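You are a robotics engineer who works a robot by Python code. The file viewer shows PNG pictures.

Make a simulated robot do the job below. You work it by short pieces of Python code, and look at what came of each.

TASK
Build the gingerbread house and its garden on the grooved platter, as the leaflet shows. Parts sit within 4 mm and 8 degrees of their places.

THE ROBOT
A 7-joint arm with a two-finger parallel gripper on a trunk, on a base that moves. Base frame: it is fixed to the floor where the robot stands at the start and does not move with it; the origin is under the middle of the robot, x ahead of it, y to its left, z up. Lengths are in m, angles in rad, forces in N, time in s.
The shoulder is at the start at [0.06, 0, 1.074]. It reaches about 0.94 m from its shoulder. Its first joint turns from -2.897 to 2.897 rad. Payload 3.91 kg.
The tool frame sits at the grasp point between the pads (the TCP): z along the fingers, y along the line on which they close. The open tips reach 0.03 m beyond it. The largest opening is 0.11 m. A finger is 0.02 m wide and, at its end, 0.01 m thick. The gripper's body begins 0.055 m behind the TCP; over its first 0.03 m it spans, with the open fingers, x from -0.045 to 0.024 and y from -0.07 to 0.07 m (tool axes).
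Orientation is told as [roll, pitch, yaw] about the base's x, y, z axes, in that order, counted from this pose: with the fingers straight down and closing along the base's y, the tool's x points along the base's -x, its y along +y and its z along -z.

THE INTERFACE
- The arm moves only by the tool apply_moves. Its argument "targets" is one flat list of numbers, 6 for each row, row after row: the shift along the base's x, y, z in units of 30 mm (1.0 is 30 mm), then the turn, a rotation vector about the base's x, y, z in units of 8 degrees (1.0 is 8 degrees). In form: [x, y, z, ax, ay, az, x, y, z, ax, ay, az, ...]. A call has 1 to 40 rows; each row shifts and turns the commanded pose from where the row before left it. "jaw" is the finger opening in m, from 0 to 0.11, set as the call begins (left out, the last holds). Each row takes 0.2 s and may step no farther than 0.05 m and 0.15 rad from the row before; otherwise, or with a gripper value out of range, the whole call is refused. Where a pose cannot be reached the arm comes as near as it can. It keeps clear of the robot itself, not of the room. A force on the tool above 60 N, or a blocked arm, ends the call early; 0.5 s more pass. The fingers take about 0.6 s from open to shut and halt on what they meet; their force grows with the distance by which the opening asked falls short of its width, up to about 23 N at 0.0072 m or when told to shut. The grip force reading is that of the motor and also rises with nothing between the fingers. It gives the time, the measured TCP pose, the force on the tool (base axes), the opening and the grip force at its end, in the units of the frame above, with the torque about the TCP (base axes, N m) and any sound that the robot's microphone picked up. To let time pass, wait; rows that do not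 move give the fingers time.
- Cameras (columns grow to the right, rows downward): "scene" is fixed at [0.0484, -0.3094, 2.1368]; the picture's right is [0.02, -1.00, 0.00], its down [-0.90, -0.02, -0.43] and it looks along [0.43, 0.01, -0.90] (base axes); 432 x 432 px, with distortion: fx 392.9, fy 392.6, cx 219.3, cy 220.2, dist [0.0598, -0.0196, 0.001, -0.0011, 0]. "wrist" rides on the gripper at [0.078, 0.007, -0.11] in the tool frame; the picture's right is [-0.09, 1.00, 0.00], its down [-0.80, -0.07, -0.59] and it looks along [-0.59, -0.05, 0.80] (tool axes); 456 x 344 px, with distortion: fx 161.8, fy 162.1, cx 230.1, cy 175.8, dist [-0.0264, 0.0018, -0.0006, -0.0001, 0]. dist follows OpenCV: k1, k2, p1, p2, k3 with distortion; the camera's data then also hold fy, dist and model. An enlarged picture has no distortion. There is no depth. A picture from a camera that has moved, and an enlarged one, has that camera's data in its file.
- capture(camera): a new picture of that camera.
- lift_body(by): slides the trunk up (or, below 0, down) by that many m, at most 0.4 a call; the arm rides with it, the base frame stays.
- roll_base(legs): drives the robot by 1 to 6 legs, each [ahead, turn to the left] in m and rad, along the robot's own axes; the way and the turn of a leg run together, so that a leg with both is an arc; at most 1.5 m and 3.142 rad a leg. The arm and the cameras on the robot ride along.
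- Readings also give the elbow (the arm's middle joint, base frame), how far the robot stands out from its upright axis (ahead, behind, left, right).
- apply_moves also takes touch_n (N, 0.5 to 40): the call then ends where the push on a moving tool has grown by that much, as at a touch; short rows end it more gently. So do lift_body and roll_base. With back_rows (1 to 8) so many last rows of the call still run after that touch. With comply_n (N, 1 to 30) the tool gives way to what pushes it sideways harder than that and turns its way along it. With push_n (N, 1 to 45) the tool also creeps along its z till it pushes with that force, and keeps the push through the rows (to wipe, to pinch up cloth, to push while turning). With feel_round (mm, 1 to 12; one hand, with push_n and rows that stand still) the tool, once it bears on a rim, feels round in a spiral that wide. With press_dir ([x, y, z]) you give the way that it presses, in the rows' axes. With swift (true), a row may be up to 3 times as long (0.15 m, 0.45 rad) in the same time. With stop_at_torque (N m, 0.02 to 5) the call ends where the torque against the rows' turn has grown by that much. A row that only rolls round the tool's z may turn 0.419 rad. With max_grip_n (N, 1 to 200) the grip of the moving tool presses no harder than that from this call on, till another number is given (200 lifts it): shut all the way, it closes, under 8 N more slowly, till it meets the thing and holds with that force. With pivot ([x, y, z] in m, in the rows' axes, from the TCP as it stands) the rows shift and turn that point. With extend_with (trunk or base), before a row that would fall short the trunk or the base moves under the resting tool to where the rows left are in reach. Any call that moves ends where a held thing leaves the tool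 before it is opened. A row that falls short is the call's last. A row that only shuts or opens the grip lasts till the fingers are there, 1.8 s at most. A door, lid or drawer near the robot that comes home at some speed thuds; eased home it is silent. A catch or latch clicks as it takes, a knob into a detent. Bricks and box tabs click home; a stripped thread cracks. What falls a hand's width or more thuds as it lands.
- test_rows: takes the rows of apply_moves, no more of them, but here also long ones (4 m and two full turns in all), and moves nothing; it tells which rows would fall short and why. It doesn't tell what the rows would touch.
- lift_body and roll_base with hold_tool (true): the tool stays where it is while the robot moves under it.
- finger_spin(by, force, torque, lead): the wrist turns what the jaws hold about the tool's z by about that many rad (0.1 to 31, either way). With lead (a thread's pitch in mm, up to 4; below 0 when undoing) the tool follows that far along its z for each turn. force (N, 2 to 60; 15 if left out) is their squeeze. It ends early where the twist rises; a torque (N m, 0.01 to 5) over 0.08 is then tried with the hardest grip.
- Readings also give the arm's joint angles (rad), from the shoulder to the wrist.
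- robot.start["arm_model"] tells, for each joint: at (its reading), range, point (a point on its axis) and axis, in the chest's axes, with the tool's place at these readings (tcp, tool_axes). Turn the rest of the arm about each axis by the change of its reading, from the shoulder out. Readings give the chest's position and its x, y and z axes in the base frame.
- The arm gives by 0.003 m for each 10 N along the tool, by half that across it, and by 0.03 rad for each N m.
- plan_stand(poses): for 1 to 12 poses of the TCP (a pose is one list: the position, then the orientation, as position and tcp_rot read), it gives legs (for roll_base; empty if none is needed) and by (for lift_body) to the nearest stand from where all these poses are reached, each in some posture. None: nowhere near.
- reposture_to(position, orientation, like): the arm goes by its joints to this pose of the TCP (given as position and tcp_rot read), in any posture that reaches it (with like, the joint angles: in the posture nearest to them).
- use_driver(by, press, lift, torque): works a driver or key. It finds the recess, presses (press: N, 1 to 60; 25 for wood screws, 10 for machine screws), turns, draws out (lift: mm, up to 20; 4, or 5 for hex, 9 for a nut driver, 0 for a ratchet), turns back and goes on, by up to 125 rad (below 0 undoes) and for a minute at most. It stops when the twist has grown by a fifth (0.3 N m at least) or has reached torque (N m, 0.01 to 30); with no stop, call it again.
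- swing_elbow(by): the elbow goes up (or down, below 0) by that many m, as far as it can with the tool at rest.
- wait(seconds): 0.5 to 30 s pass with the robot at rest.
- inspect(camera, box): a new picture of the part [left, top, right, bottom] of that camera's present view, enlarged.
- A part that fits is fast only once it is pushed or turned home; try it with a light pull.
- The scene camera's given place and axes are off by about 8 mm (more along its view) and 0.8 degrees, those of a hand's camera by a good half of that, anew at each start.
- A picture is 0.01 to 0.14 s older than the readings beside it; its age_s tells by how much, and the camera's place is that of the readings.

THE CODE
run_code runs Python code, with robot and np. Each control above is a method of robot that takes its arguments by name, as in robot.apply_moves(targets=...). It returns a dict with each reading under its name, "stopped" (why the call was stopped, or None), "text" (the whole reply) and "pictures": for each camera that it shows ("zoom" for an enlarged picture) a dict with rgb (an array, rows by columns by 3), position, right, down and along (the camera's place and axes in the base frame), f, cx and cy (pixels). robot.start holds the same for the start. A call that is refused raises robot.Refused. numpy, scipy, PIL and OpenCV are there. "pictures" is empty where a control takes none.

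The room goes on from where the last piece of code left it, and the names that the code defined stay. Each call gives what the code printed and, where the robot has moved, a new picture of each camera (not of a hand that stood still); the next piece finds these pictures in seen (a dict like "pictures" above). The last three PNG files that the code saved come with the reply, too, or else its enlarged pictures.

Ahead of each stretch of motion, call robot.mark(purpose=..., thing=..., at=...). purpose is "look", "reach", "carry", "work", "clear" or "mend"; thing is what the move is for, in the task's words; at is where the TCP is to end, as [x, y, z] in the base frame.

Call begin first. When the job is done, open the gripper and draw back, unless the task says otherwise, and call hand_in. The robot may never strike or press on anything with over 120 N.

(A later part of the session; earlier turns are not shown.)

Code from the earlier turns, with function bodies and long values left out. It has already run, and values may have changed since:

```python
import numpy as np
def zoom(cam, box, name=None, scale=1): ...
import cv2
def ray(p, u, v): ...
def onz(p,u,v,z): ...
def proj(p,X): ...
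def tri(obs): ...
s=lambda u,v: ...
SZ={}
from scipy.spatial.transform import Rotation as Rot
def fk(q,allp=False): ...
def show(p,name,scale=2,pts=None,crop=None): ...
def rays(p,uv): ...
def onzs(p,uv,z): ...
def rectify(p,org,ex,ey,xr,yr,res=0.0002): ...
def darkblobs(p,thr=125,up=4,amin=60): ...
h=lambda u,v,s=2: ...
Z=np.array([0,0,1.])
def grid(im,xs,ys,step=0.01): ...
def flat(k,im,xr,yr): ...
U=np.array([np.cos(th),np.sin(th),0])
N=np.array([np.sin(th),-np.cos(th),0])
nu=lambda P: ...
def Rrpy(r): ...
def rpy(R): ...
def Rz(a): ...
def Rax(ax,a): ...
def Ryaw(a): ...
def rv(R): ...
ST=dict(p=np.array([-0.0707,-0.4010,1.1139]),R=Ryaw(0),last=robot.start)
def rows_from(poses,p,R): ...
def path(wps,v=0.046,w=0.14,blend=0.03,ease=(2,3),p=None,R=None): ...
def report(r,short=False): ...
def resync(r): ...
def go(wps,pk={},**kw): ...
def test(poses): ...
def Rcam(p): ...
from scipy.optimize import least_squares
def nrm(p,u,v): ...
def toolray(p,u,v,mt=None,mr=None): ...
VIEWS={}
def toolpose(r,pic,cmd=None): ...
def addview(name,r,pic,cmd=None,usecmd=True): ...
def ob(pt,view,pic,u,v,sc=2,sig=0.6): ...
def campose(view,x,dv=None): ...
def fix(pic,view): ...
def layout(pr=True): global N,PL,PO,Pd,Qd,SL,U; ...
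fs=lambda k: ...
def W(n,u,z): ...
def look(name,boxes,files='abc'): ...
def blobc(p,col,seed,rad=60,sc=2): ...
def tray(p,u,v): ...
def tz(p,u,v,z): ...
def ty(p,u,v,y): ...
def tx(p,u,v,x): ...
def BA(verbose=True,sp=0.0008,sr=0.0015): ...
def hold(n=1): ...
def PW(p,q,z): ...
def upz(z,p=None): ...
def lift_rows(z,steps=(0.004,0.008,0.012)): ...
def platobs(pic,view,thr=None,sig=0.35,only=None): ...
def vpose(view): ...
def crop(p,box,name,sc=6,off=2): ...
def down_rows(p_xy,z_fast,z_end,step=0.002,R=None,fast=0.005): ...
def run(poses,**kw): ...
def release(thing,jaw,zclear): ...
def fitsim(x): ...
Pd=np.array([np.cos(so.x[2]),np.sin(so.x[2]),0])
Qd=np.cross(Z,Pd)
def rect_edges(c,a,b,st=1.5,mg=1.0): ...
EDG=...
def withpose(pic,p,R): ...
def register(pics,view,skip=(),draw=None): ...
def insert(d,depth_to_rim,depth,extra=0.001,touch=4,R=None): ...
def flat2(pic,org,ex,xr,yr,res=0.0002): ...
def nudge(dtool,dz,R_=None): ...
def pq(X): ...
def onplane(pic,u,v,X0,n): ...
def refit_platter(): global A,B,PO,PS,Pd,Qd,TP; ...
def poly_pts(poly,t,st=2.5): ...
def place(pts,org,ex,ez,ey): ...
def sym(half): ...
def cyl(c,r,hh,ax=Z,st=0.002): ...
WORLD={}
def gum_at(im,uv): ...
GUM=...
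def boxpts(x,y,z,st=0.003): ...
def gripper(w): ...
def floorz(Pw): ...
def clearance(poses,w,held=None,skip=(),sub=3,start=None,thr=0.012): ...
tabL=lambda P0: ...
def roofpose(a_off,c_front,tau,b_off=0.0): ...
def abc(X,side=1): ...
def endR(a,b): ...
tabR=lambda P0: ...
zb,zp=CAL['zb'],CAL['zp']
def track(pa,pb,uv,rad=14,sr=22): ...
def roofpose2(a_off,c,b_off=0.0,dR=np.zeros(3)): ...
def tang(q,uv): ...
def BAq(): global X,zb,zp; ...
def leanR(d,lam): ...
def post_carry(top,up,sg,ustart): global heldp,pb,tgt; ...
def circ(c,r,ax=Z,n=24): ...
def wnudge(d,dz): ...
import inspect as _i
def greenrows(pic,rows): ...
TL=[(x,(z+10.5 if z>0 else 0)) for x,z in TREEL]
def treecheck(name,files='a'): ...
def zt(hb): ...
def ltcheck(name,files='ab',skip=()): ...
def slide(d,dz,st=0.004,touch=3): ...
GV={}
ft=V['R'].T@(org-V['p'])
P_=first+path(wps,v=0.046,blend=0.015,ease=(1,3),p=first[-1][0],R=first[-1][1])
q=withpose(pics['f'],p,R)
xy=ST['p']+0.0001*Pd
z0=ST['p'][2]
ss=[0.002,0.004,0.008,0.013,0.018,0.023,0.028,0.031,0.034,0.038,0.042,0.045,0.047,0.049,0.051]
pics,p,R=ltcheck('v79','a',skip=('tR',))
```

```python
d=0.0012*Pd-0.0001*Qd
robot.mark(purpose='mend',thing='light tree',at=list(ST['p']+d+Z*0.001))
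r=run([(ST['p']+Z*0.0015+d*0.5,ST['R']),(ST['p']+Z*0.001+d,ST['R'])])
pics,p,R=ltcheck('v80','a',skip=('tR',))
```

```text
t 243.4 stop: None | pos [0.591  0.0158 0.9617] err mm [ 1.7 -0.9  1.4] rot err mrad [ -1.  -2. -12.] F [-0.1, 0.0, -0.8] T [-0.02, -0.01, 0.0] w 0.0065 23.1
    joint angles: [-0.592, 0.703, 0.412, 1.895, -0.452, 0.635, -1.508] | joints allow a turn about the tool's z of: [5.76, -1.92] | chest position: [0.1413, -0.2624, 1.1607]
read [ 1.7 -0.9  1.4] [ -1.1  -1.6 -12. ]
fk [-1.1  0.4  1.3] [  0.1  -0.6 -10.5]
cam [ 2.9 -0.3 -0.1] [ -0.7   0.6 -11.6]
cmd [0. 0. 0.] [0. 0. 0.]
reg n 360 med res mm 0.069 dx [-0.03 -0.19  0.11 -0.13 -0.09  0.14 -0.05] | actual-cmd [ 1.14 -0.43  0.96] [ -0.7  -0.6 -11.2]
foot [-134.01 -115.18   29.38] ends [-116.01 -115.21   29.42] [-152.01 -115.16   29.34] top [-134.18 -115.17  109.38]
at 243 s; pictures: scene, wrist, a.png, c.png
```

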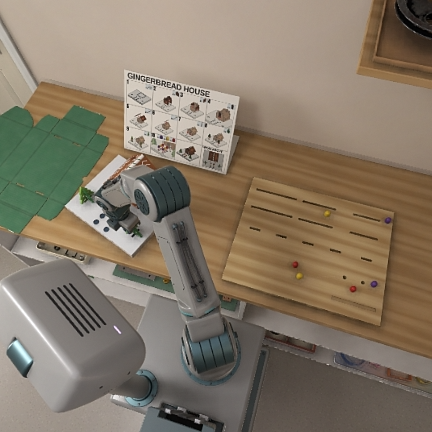

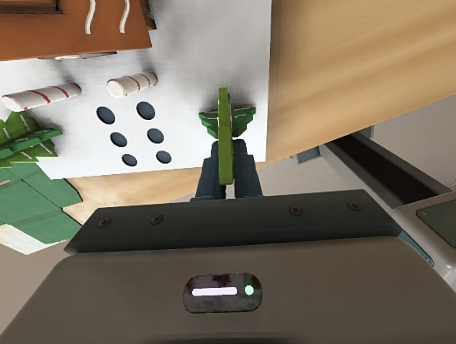

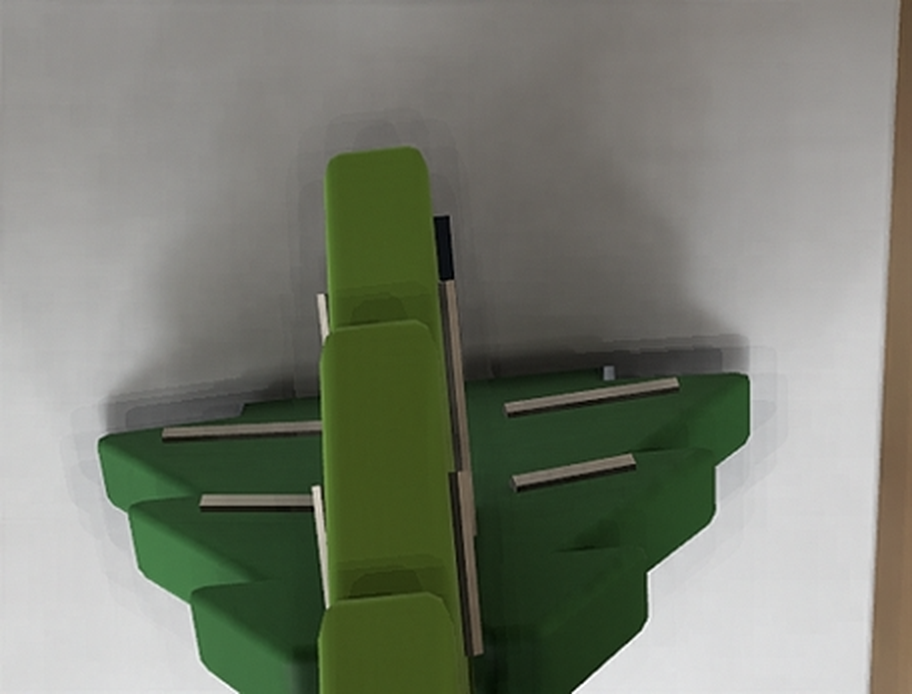

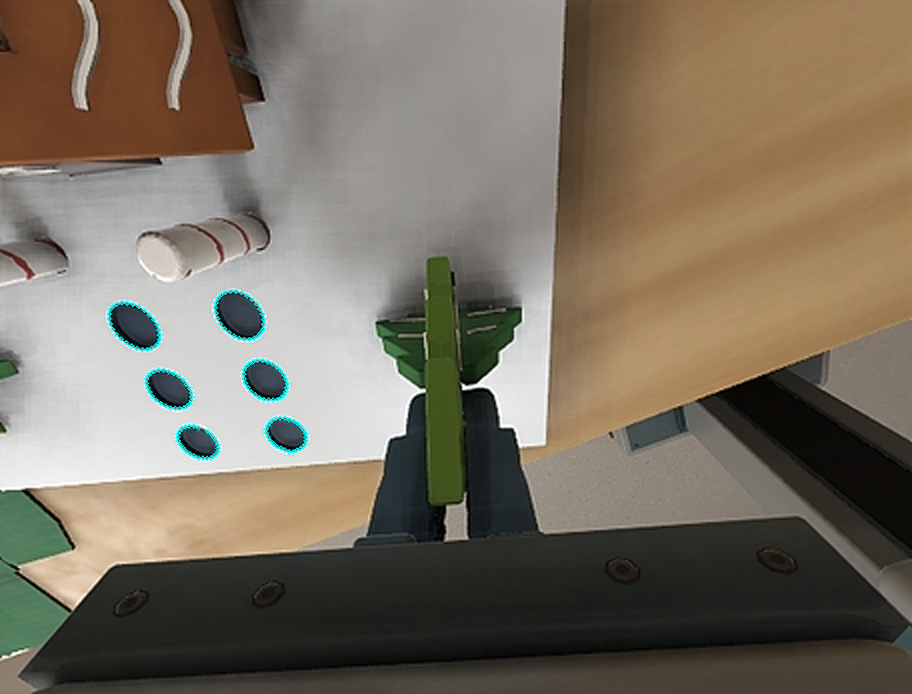

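```python
robot.mark(purpose='carry',thing='light tree',at=list(ST['p']-Z*0.0455))
xy=ST['p']+0.0001*Qd; z0=ST['p'][2]
r=run([(upz(z0-s_,xy),ST['R']) for s_ in (0.001,0.003,0.005,0.008,0.012,0.017,0.022,0.026)],touch_n=4)
pics,p,R=ltcheck('v81','a',skip=('tR',))
```

```text
t 245.3 stop: None | pos [0.5904 0.0157 0.9353] err mm [ 1.1 -1.   1. ] rot err mrad [ -1.  -2. -14.] F [-0.1, 0.4, -0.8] T [-0.02, 0.0, 0.02] w 0.0065 23.3
    joint angles: [-0.613, 0.754, 0.382, 1.892, -0.482, 0.586, -1.485] | joints allow a turn about the tool's z of: [5.76, -1.92] | chest position: [0.1412, -0.2623, 1.1607]
read [ 1.1 -1.   1. ] [ -1.1  -1.6 -14. ]
fk [-0.2 -0.2  1.3] [ -0.8  -1.4 -11. ]
cam [2.2 0.2 0.1] [  0.4  -0.5 -12.2]
cmd [0. 0. 0.] [0. 0. 0.]
reg n 319 med res mm 0.061 dx [ 0.49 -0.09  0.36 -0.25 -0.03  0.58 -0.05] | actual-cmd [ 1.5  -0.43  1.13] [ -0.7  -1.2 -11.8]
foot [-133.69 -114.87    3.55] ends [-115.69 -114.9     3.6 ] [-151.68 -114.84    3.51] top [-133.9  -114.87   83.55]
at 245 s; pictures: scene, wrist, a.png, c.png
```

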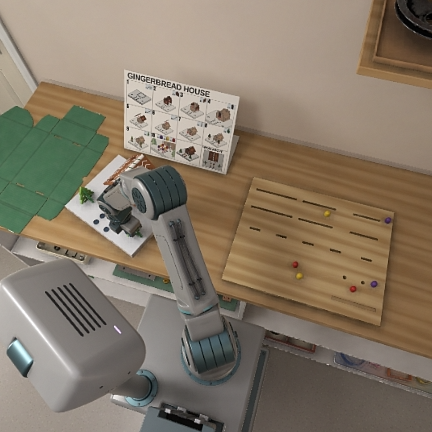

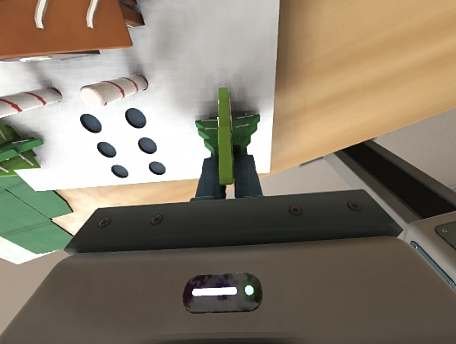

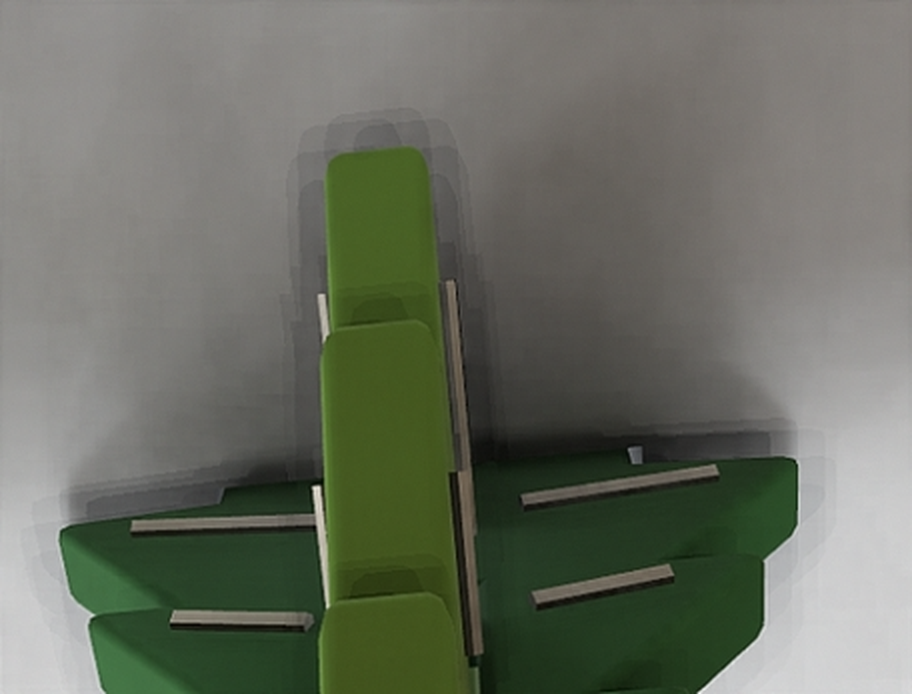

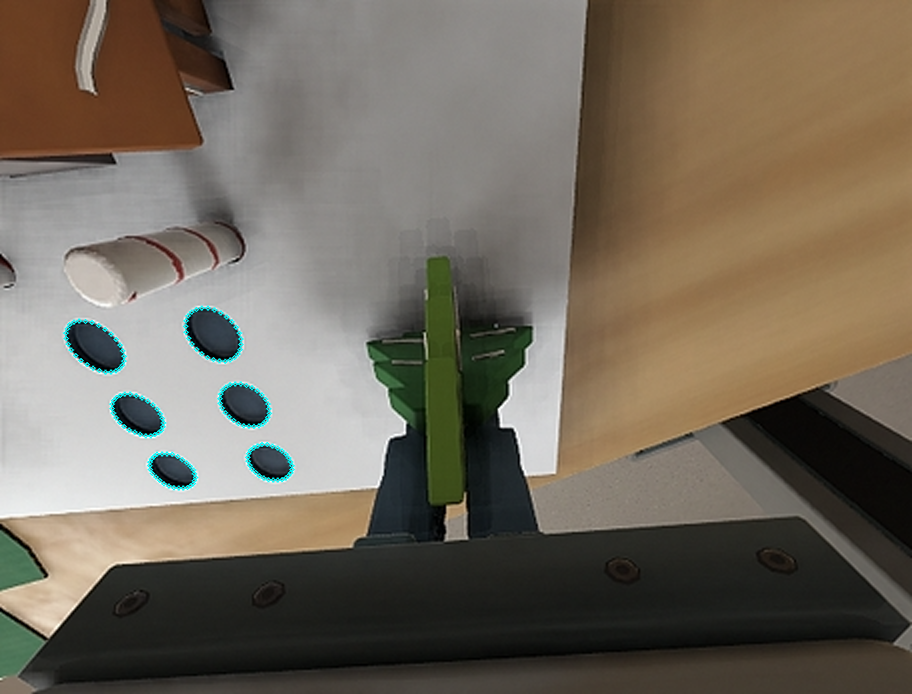

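```python
r=insert(-0.0009*Pd,0.0035,0.016,extra=0.003,touch=4)
pics,p,R=ltcheck('v82','a',skip=('tR',))
```

```text
t 247.8 stop: stopped in row 9: the force on the tool changed by as much as was asked; the commanded pose now lies on the row's line, as far along as the tool got | pos [0.5885 0.0176 0.9155] err mm [-0.1  0.3  1. ] rot err mrad [ -2.  -2. -12.] F [1.1, -0.2, 0.6] T [-0.07, 0.0, -0.01] w 0.0065 23.1
read [-0.1  0.3  1. ] [ -1.7  -2.5 -12. ]
fk [-0.9 -0.1  1.4] [ -1.3  -2.4 -11.1]
cam [2.7 0.3 0.9] [ -0.7  -0.8 -11.2]
cmd [0. 0. 0.] [0. 0. 0.]
reg n 269 med res mm 0.062 dx [ 0.69 -0.68 -0.05 -0.21 -0.06  0.36 -0.07] | actual-cmd [ 1.24 -0.48  1.02] [ -1.5  -2.  -11.1]
foot [-134.71 -115.05  -16.33] ends [-116.71 -115.07  -16.27] [-152.71 -115.03  -16.4 ] top [-135.01 -115.05   63.66]
at 248 s; pictures: scene, wrist, a.png, c.png
```

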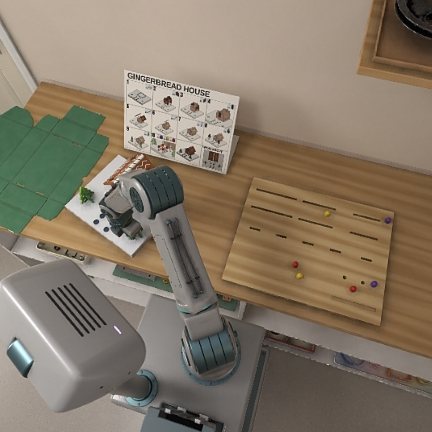

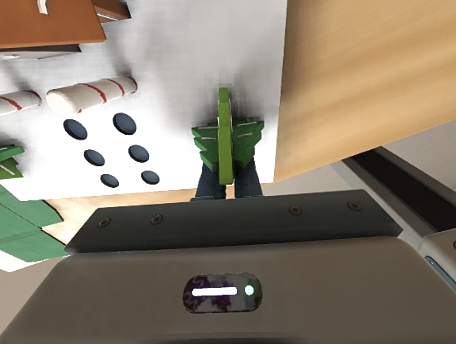

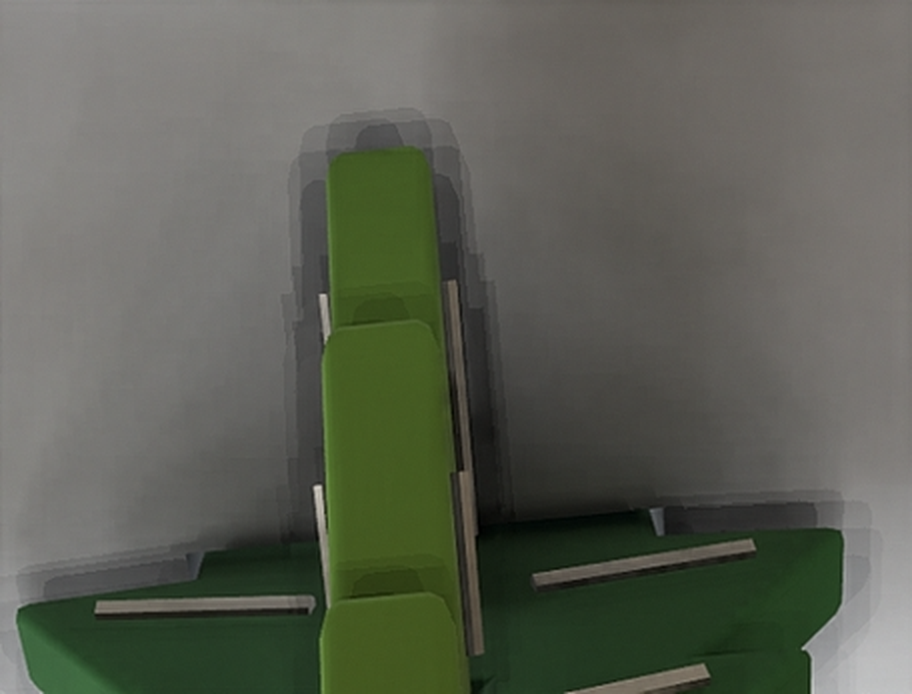

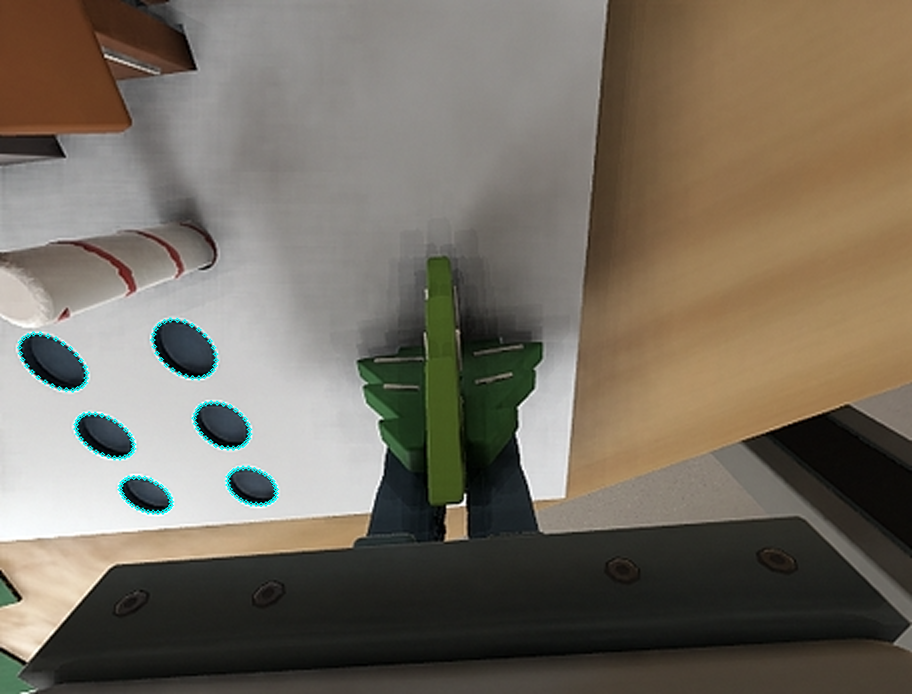

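```python
WORLD['LR']=place(poly_pts(TL,6.8),PW(-.135,-.115,zp-0.016),Pd,Z,Qd)
zoom('scene',[146,134,202,170],'a.png',2)
zoom('scene',[196,140,232,176],'b.png',2)
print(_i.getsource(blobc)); print(GUM)
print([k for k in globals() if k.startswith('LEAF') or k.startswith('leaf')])
print(EDG['dL0'][:2],len(EDG['dL0']), EDG['dL1'][0],EDG['dL2'][0],EDG['dR0'][0])
```

```text
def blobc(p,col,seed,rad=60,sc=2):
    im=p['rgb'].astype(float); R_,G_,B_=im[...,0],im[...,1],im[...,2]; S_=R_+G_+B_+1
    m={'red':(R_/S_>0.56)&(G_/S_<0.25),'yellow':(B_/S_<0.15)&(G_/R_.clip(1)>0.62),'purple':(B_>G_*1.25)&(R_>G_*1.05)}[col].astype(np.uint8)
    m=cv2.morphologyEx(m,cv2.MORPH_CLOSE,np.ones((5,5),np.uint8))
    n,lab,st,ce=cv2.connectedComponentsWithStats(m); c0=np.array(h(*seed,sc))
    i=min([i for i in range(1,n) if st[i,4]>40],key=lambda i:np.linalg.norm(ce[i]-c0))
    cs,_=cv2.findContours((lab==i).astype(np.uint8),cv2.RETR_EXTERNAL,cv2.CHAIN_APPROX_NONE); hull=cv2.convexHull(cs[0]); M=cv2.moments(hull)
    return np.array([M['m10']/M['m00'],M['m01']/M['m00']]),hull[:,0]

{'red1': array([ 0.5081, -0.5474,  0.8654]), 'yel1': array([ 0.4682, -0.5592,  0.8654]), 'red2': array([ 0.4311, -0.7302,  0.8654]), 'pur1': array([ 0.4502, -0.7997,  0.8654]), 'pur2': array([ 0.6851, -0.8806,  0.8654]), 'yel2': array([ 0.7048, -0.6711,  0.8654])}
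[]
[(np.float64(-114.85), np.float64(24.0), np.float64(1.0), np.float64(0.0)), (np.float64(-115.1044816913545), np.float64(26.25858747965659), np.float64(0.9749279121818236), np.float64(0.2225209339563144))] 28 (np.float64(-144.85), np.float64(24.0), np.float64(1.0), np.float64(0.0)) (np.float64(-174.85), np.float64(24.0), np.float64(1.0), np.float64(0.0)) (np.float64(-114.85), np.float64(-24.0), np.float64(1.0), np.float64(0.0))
at 248 s; pictures: a.png, b.png
```

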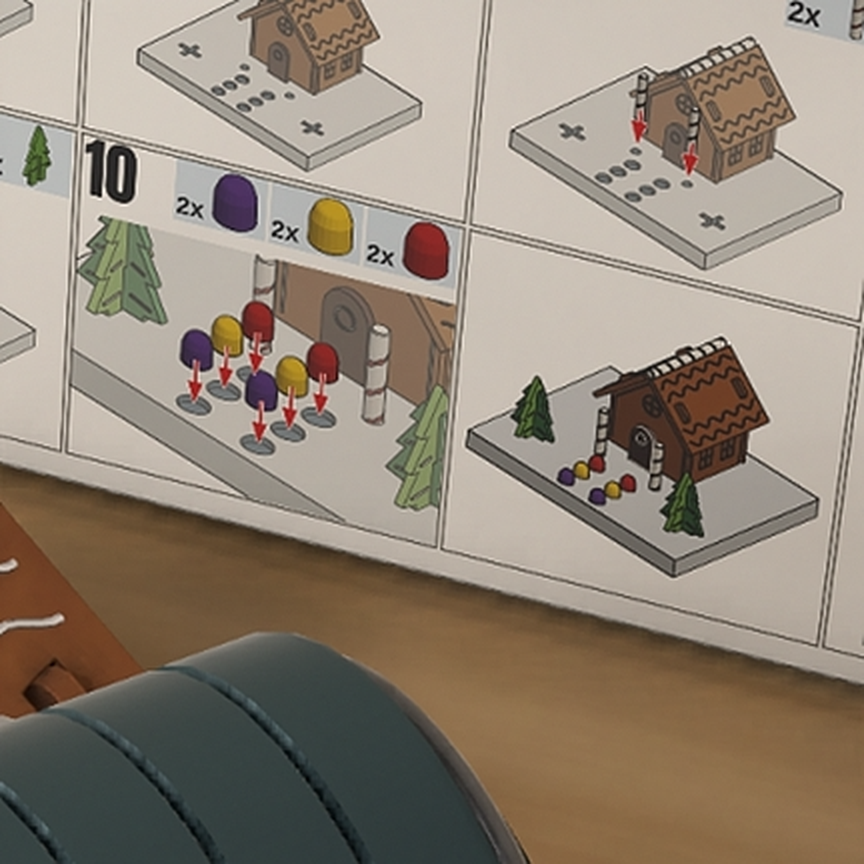

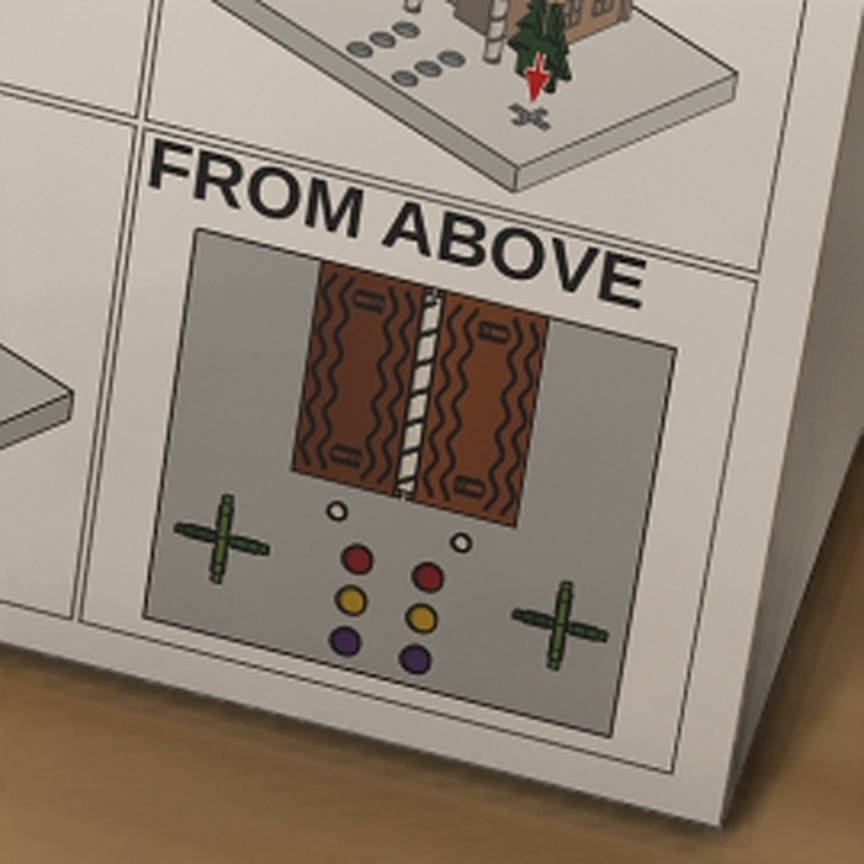

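```python
ang=np.linspace(0,2*np.pi,48,endpoint=False); DIRS=np.c_[np.cos(ang),np.sin(ang)]
def gumpts(sh):
    r0,r1,h1,H=sh; prof=[(r0,0)]+[(r1*np.cos(a),h1+(H-h1)*np.sin(a)) for a in np.linspace(0,np.pi/2,9)]
    return np.array([(r_*np.cos(a),r_*np.sin(a),z) for r_,z in prof for a in ang])
def gumsil(pic,col,seed,sc=2):
    c,hull=blobc(pic,col,seed,sc=sc); return (hull@DIRS.T).max(0)+0.4,hull
obs=[]
for key,col,seed,nm in [('r1a','red',(255,460),'red1'),('r1a','yellow',(650,260),'yel1'),('y2a','yellow',(456,344),'yel2')]:
    pic,view=GV[key]; V=VIEWS[view]; q=withpose(pic,V['p'],V['R']); s_,hull=gumsil(pic,col,seed); obs.append((q,s_,nm,hull))
def f(x):
    out=[]; G=gumpts(x[:4])
    for i,(q,s_,nm,hull) in enumerate(obs):
        c=np.r_[x[4+2*i:6+2*i],zb]; out.append((proj(q,G+c)@DIRS.T).max(0)-s_)
    return np.concatenate(out)
x0=np.r_[0.0092,0.0085,0.013,0.019,np.concatenate([GUM[o[2]][:2] for o in obs])]
so=least_squares(f,x0,x_scale=0.001,loss='soft_l1'); print(so.x[:4],np.abs(so.fun).mean())
for i,o in enumerate(obs): print(o[2],so.x[4+2*i:6+2*i]-GUM[o[2]][:2],nu(np.r_[so.x[4+2*i:6+2*i],zb]))
SH=so.x[:4]
G=gumpts(SH)
show(GV['r1a'][0],'a.png',2,np.vstack([o[3] for o in obs[:2]]))
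```

```text
[0.0093 0.0091 0.0103 0.0218] 0.8773062974995774
red1 [-0.0002  0.0008] [ 0.6325 -0.3958  0.8651]
yel1 [-0.0003  0.0011] [ 0.5969 -0.4173  0.8651]
yel2 [-0.0004  0.0006] [ 0.8544 -0.4645  0.8651]
at 248 s; pictures: a.png
```

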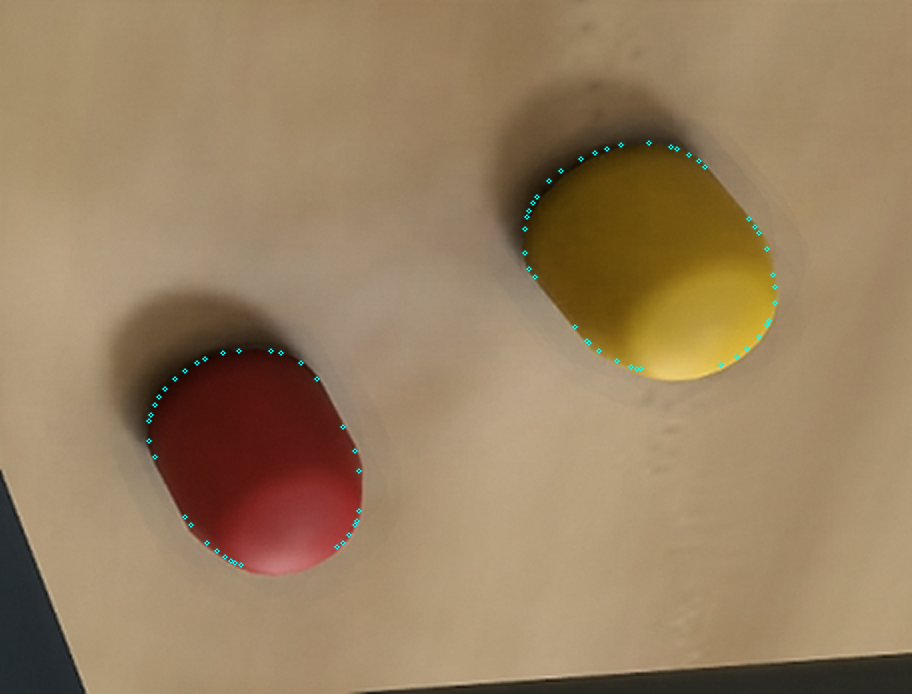

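```python
def gumhull(pic,col,seed=None):
    im=cv2.GaussianBlur(pic['rgb'],(3,3),0.7).astype(float); R_,G_,B_=im[...,0],im[...,1],im[...,2]; S_=R_+G_+B_+1
    m={'red':(R_/S_>0.46)&(G_/S_<0.285),'yellow':(B_/S_<0.2)&(G_/R_.clip(1)>0.66)&(S_>60),'purple':(B_>G_*1.2)&(R_>G_*1.02)}[col].astype(np.uint8)
    m=cv2.morphologyEx(m,cv2.MORPH_OPEN,np.ones((3,3),np.uint8)); m=cv2.morphologyEx(m,cv2.MORPH_CLOSE,np.ones((5,5),np.uint8))
    n,lab,st,ce=cv2.connectedComponentsWithStats(m)
    ids=[i for i in range(1,n) if st[i,4]>60]
    i=max(ids,key=lambda i:st[i,4]) if seed is None else min(ids,key=lambda i:np.linalg.norm(ce[i]-np.array(seed)))
    cs,_=cv2.findContours((lab==i).astype(np.uint8),cv2.RETR_EXTERNAL,cv2.CHAIN_APPROX_NONE); c=max(cs,key=len)
    return cv2.convexHull(c)[:,0],c[:,0]
obs=[]
for key,col,seed,nm in [('r1a','red',(127,230),'red1'),('r1a','yellow',(325,130),'yel1'),('y2a','yellow',(228,172),'yel2')]:
    pic,view=GV[key]; V=VIEWS[view]; q=withpose(pic,V['p'],V['R']); hull,_=gumhull(pic,col,seed); obs.append((q,(hull@DIRS.T).max(0)+0.4,nm,hull))
so=least_squares(f,x0,x_scale=0.001,loss='soft_l1'); print(so.x[:4],np.abs(so.fun).mean())
for i,o in enumerate(obs): print(o[2],so.x[4+2*i:6+2*i]-GUM[o[2]][:2],nu(np.r_[so.x[4+2*i:6+2*i],zb]))
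SH=so.x[:4].copy(); GP=gumpts(SH)
show(GV['r1a'][0],'a.png',2,np.vstack([o[3] for o in obs[:2]]))
zh=zoom('wrist',[105,105,165,150])
p,R=VIEWS['v82']['reg']; q=withpose(zh,p,R)
pts=[PW(-.125+.01015*np.cos(a),-.024+.01015*np.sin(a),zp-dd) for a in ang for dd in (0,0.004)]
im=np.clip(255*(zh['rgb']/255.)**0.55,0,255).astype(np.uint8)
show(im,'b.png',2,proj(q,np.array(pts))); show(im,'c.png',2)
```

```text
[0.0095 0.0095 0.0091 0.0225] 1.718752782259297
red1 [-0.0001  0.0007] [ 0.6326 -0.3959  0.8651]
yel1 [-0.0001  0.0009] [ 0.5971 -0.4175  0.8651]
yel2 [-0.0005  0.0006] [ 0.8543 -0.4645  0.8651]
at 248 s; pictures: a.png, b.png, c.png
```

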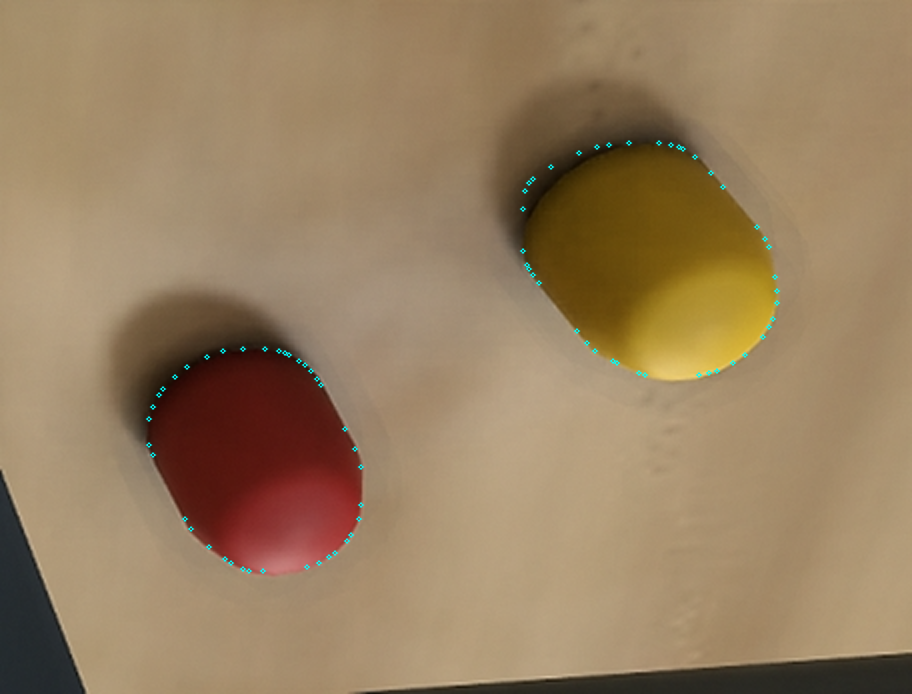

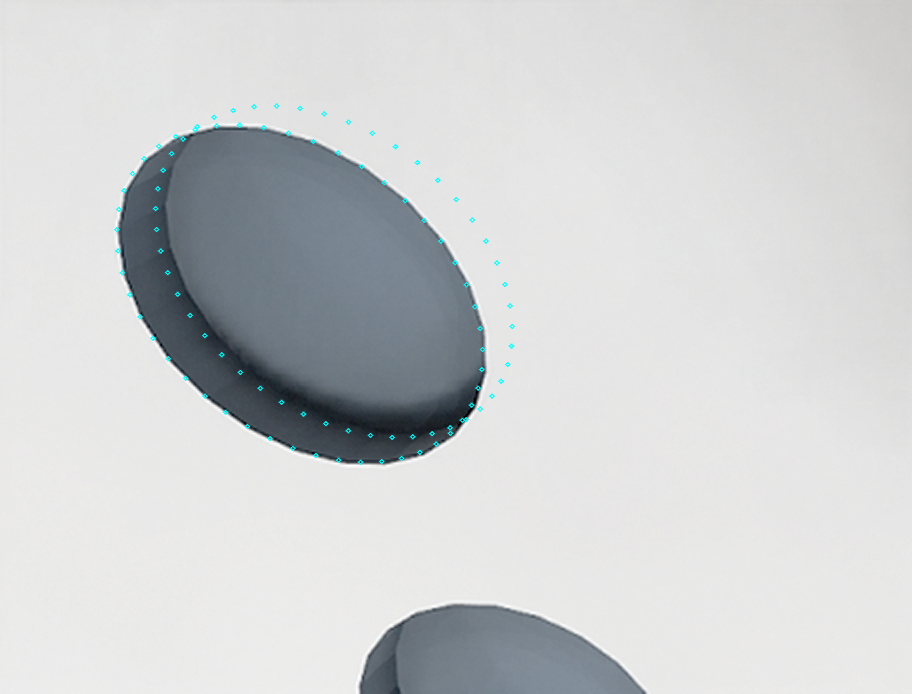

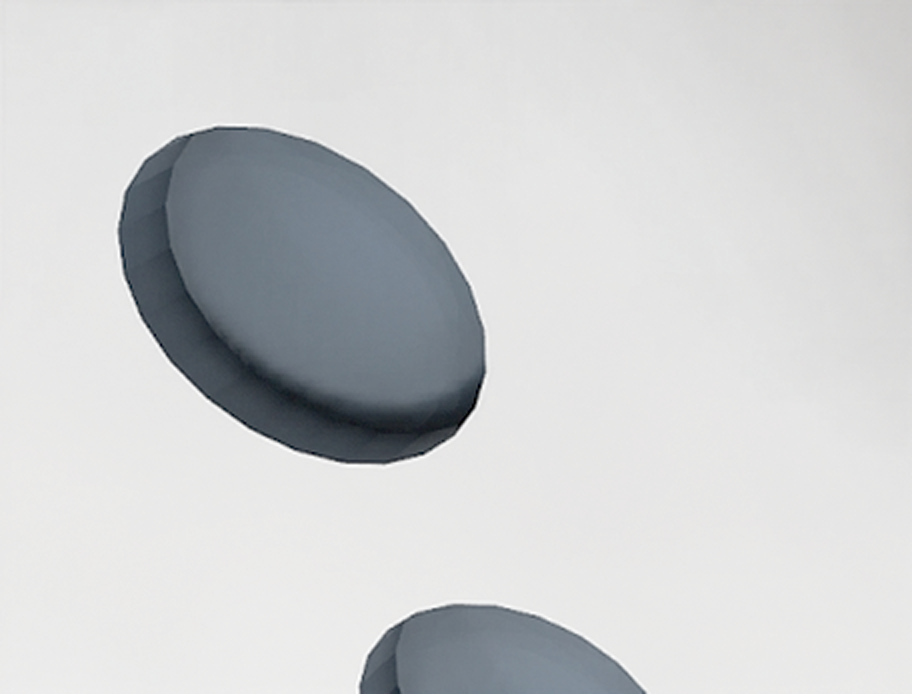

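```python
obs=obs[:1]; so=least_squares(f,x0[:6],x_scale=0.001,loss='soft_l1'); print(so.x[:4],np.abs(so.fun).mean())
SH=np.array([0.0095,0.0092,0.012,0.022]); GP=gumpts(SH)
def gumgrip(lam,corner=0.0058):
    xo=-0.004*min(1,lam/0.25)
    hc=corner+(0.010+xo)*np.sin(lam)
    R=leanR(N,lam); return np.array([xo,0,0.0303])+R.T@(-Z*hc)
def dirn(a): return np.cos(np.radians(a))*N+np.sin(np.radians(a))*U
for P_0 in (-.125,-.155,-.185):
    for lam in (0,8,12,16,20):
        l=np.radians(lam); R=leanR(Pd,l); gb=gumgrip(l); out=[]
        for s_ in (1,-1):
            seat=PW(P_0,s_*.024,zp-0.005)-R@gb
            import io,contextlib
            with contextlib.redirect_stdout(io.StringIO()): b=clearance([(seat,R)],0.03,start=(seat+Z*0.04,R))
            k,v=min([(k,v) for k,v in b.items() if k[1]!='floor'] or [(None,(0.03,0))],key=lambda kv:kv[1][0]); out.append((k,round(v[0]*1000,1)))
        print(P_0,lam,out)
```

```text
[0.0092 0.0092 0.0107 0.022 ] 0.3841756088876315
-0.125 0 [(('cam', 'roofR'), np.float64(0.2)), (('cam', 'roofR'), np.float64(1.0))]
-0.125 8 [(('cam', 'rod'), np.float64(0.2)), (('cam', 'roofR'), np.float64(4.1))]
-0.125 12 [(('cam', 'rod'), np.float64(1.4)), (('cam', 'rod'), np.float64(6.7))]
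-0.125 16 [(('cam', 'rod'), np.float64(7.7)), (('fing', 'postR'), np.float64(10.6))]
-0.125 20 [(('fing', 'postL'), np.float64(11.0)), (('fing', 'postR'), np.float64(11.0))]
-0.155 0 [(('cam', 'roofR'), np.float64(0.2)), (('cam', 'roofR'), np.float64(1.1))]
-0.155 8 [(('cam', 'rod'), np.float64(0.9)), (('cam', 'rod'), np.float64(6.1))]
-0.155 12 [(('cam', 'rod'), np.float64(7.4)), (('cam', 'rod'), np.float64(11.0))]
-0.155 16 [(('cam', 'rod'), np.float64(17.4)), (('cam', 'rod'), np.float64(19.4))]
-0.155 20 [(('cam', 'rod'), np.float64(28.7)), (None, 30.0)]
-0.185 0 [(('cam', 'roofR'), np.float64(1.9)), (('cam', 'roofR'), np.float64(2.1))]
-0.185 8 [(('cam', 'roofR'), np.float64(19.9)), (('cam', 'roofR'), np.float64(20.1))]
-0.185 12 [(None, 30.0), (None, 30.0)]
-0.185 16 [(None, 30.0), (None, 30.0)]
-0.185 20 [(None, 30.0), (None, 30.0)]
at 248 s; pictures: none, as the robot has not moved
```

```python
SH=np.array([0.00925,0.0092,0.011,0.022]); GP=gumpts(SH)
GPD=np.vstack([GP,cyl(np.zeros(3),0.00925,0.011)])
for k in GUM: GUM[k]=GUM[k]+np.array([-0.0002,0.0007,0]); GUM[k][2]=zb; WORLD[k]=GPD+GUM[k]
JO=0.032
def gumfit(pic,col,p,R,zbase,c0,draw=None):
    q=withpose(pic,p,R); seed=proj(q,(c0+Z*0.011)[None])[0]; hull,cont=gumhull(pic,col,seed); s_=(hull@DIRS.T).max(0)+0.4
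    ff=lambda x:(proj(q,GP+np.r_[x,zbase])@DIRS.T).max(0)-s_
    so=least_squares(ff,c0[:2],x_scale=0.001,loss='cauchy',f_scale=1.0); c=np.r_[so.x,zbase]
    print('gum fit res px',round(np.median(np.abs(so.fun)),2),round(np.abs(so.fun).max(),1))
    if draw:
        uv=proj(q,GP+c); show(pic,draw,2,uv[(uv@DIRS.T).argmax(0)])
    return c
def to_gum(name,a,lam,first,zc=-0.001,go=True):
    global gb,RGp,gG,P_
    l=np.radians(lam); RGp=leanR(dirn(a),l); gb=gumgrip(l,0.0055); gG=GUM[name]-RGp@gb+Z*zc+np.array([0,0.0012,0])
    pre=gG-RGp[:,2]*0.02+Z*0.022
    P_=path(first(pre,RGp)+[(pre,RGp),(gG,RGp)],v=0.046,blend=0.015)
    b=clearance(P_,JO); t=test(P_); print(t['text'][:300])
    return b,'every row is in reach' in t['text'] and 'short' not in t['text']
pa,Ra=ST['p'].copy(),ST['R'].copy(); pu=pa-Pd*0.03+Z*0.055
def mixR(Ra,Rb,t): return Rot.from_rotvec(t*rv(Rb@Ra.T)).as_matrix()@Ra
b,ok=to_gum('red1',-112,19,lambda pre,R:[(pu,Ra),(W(0.64,-0.05,0.975),mixR(Ra,R,0.35)),(W(0.655,-0.27,0.96),mixR(Ra,R,0.9))])
```

```text
rows 20 | clearance mm (row): fing-LR 1.2 (3), fing-DR 4.5 (3), fing-floor 4.8 (19), fing-red1 6.0 (19), body-LR 16.4 (0)
every row is in reach
every row is in reach
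at 248 s; pictures: scene, wrist
```

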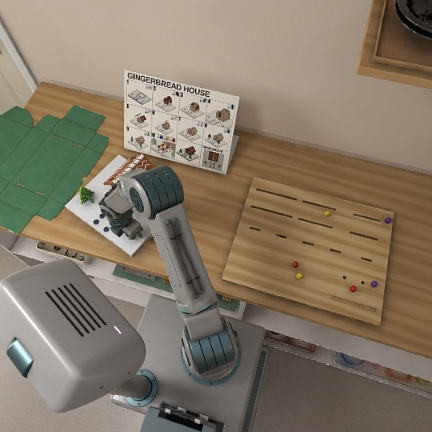

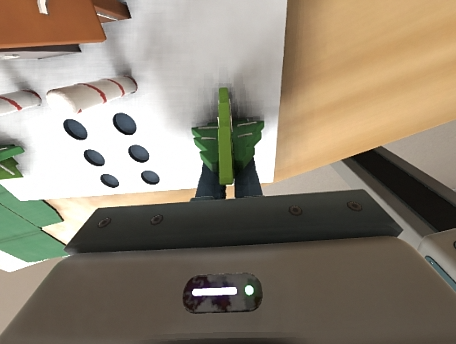

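```python
pu=pa-Pd*0.035+Z*0.06
b,ok=to_gum('red1',-112,19,lambda pre,R:[(pu,Ra),(PW(-.19,-.19,0.985),mixR(Ra,R,0.1)),(W(0.64,-0.08,0.975),mixR(Ra,R,0.45)),(W(0.655,-0.27,0.96),mixR(Ra,R,0.9))])
assert ok and min(v[0] for k,v in b.items())>0.004
release('light tree',JO,pu[2])
robot.mark(purpose='reach',thing='red gumdrop',at=list(gG))
r=run(P_)
def gumlook(name,gname,col,files='a'):
    pics=look(name,{'g':[195,108,265,161],'w':[110,0,350,180]},'')
    V=VIEWS[name]; c=gumfit(pics['g'],col,V['p'],V['R'],zb,GUM[gname],draw='a.png')
    g=V['R'].T@(c-V['p']); corner=(V['p']+V['R']@[-0.01,0,0.0303])[2]-zb
    print('gumdrop base in tool',np.round(g*1000,2),'wanted',np.round(gb*1000,2),'corner height',round(corner*1000,1),'| shift',np.round((c-GUM[gname])*1000,1))
    return pics,g
pics,g=gumlook('v83','red1','red')
zoom('scene',[112,206,160,254],'c.png',2);
```

```text
rows 20 | clearance mm (row): fing-floor 4.8 (19), fing-red1 6.0 (19), fing-DR 8.6 (0), fing-LR 12.3 (0), body-LR 16.4 (0)
every row is in reach
every row is in reach
t 248.4 stop: None | pos [0.5886 0.0177 0.9153] err mm [-0.   0.4  0.8] rot err mrad [ -2.  -2. -12.] F [-0.6, 0.3, 0.1] T [0.02, -0.01, 0.02] w 0.0325 0.0
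    mean force: [-0.37, 0.08, 0.06] | joint angles: [-0.634, 0.792, 0.358, 1.888, -0.504, 0.548, -1.463] | joints allow a turn about the tool's z of: [5.76, -2.094] | chest position: [0.1411, -0.2624, 1.1607]
t 252.8 stop: None | pos [ 0.5109 -0.5423  0.9021] err mm [-0.7 -1.6  0.6] rot err mrad [ -3.  -0. -11.] F [-0.2, 0.3, -0.7] T [-0.05, -0.01, 0.0] w 0.0325 0.1
    joint angles: [0.037, 0.735, -0.281, 2.149, -0.422, 0.354, -1.025] | joints allow a turn about the tool's z of: [5.411, -2.618] | chest position: [0.1411, -0.2627, 1.1605]
read [-0.7 -1.6  0.6] [ -3.   -0.1 -11.3]
fk [-1.4 -1.   2.2] [ -1.7   0.1 -10.9]
cam [ 0.1 -0.9  2.7] [ -2.2   0.4 -11. ]
cmd [0. 0. 0.] [0. 0. 0.]
Traceback (most recent call last):
  File "code148", line 13, in <module>
    pics,g=gumlook('v83','red1','red')
           ~~~~~~~^^^^^^^^^^^^^^^^^^^^
  File "code148", line 9, in gumlook
    V=VIEWS[name]; c=gumfit(pics['g'],col,V['p'],V['R'],zb,GUM[gname],draw='a.png')
                     ~~~~~~^^^^^^^^^^^^^^^^^^^^^^^^^^^^^^^^^^^^^^^^^^^^^^^^^^^^^^^^
  File "code147", line 6, in gumfit
    q=withpose(pic,p,R); seed=proj(q,(c0+Z*0.011)[None])[0]; hull,cont=gumhull(pic,col,seed); s_=(hull@DIRS.T).max(0)+0.4
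                                                                       ~~~~~~~^^^^^^^^^^^^^^
  File "code145", line 7, in gumhull
    i=max(ids,key=lambda i:st[i,4]) if seed is None else min(ids,key=lambda i:np.linalg.norm(ce[i]-np.array(seed)))
                                                         ~~~^^^^^^^^^^^^^^^^^^^^^^^^^^^^^^^^^^^^^^^^^^^^^^^^^^^^^^^
ValueError: min() iterable argument is empty
at 253 s; pictures: scene, wrist, 607_zoom.png, 608_zoom.png
```

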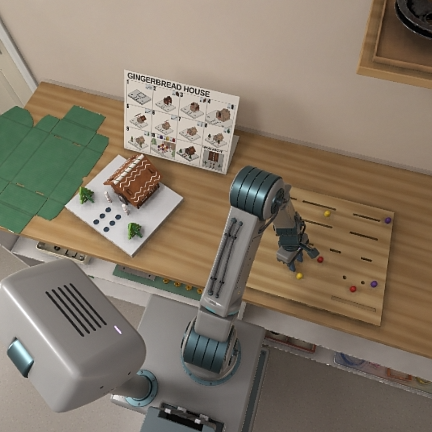

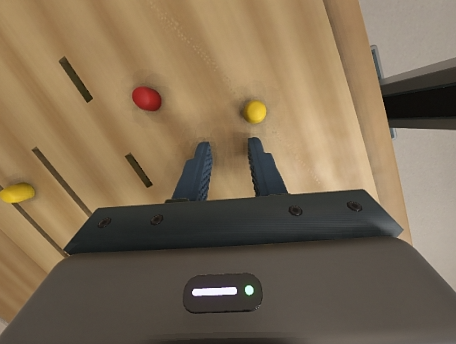

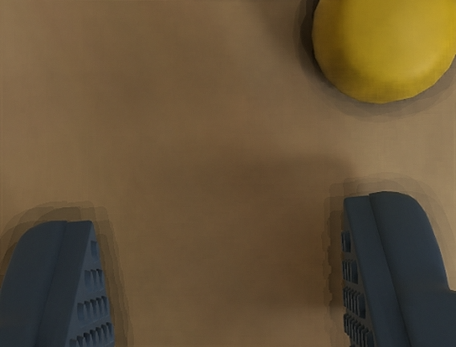

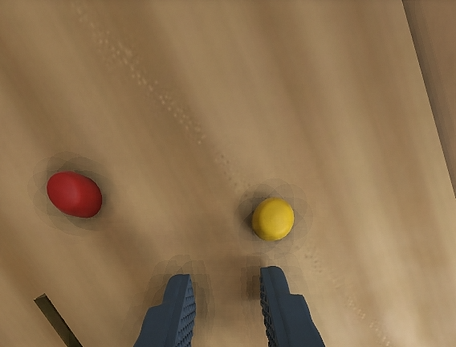

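```python
zr=zoom('wrist',[122,80,172,118],'a.png',2)
SZ['gum']=zoom('scene',[286,236,346,296],'b.png',2)
SZ['pl']=zoom('scene',[72,150,172,250],'c.png',2)
V=VIEWS['v83']; q=withpose(zr,V['p'],V['R'])
hull,_=gumhull(zr,'red'); c=hull.mean(0); print(nu(onz(q,*c,zb+0.009)))
```

```text
[ 0.6728 -0.4715  0.8741]
at 253 s; pictures: a.png, b.png, c.png
```

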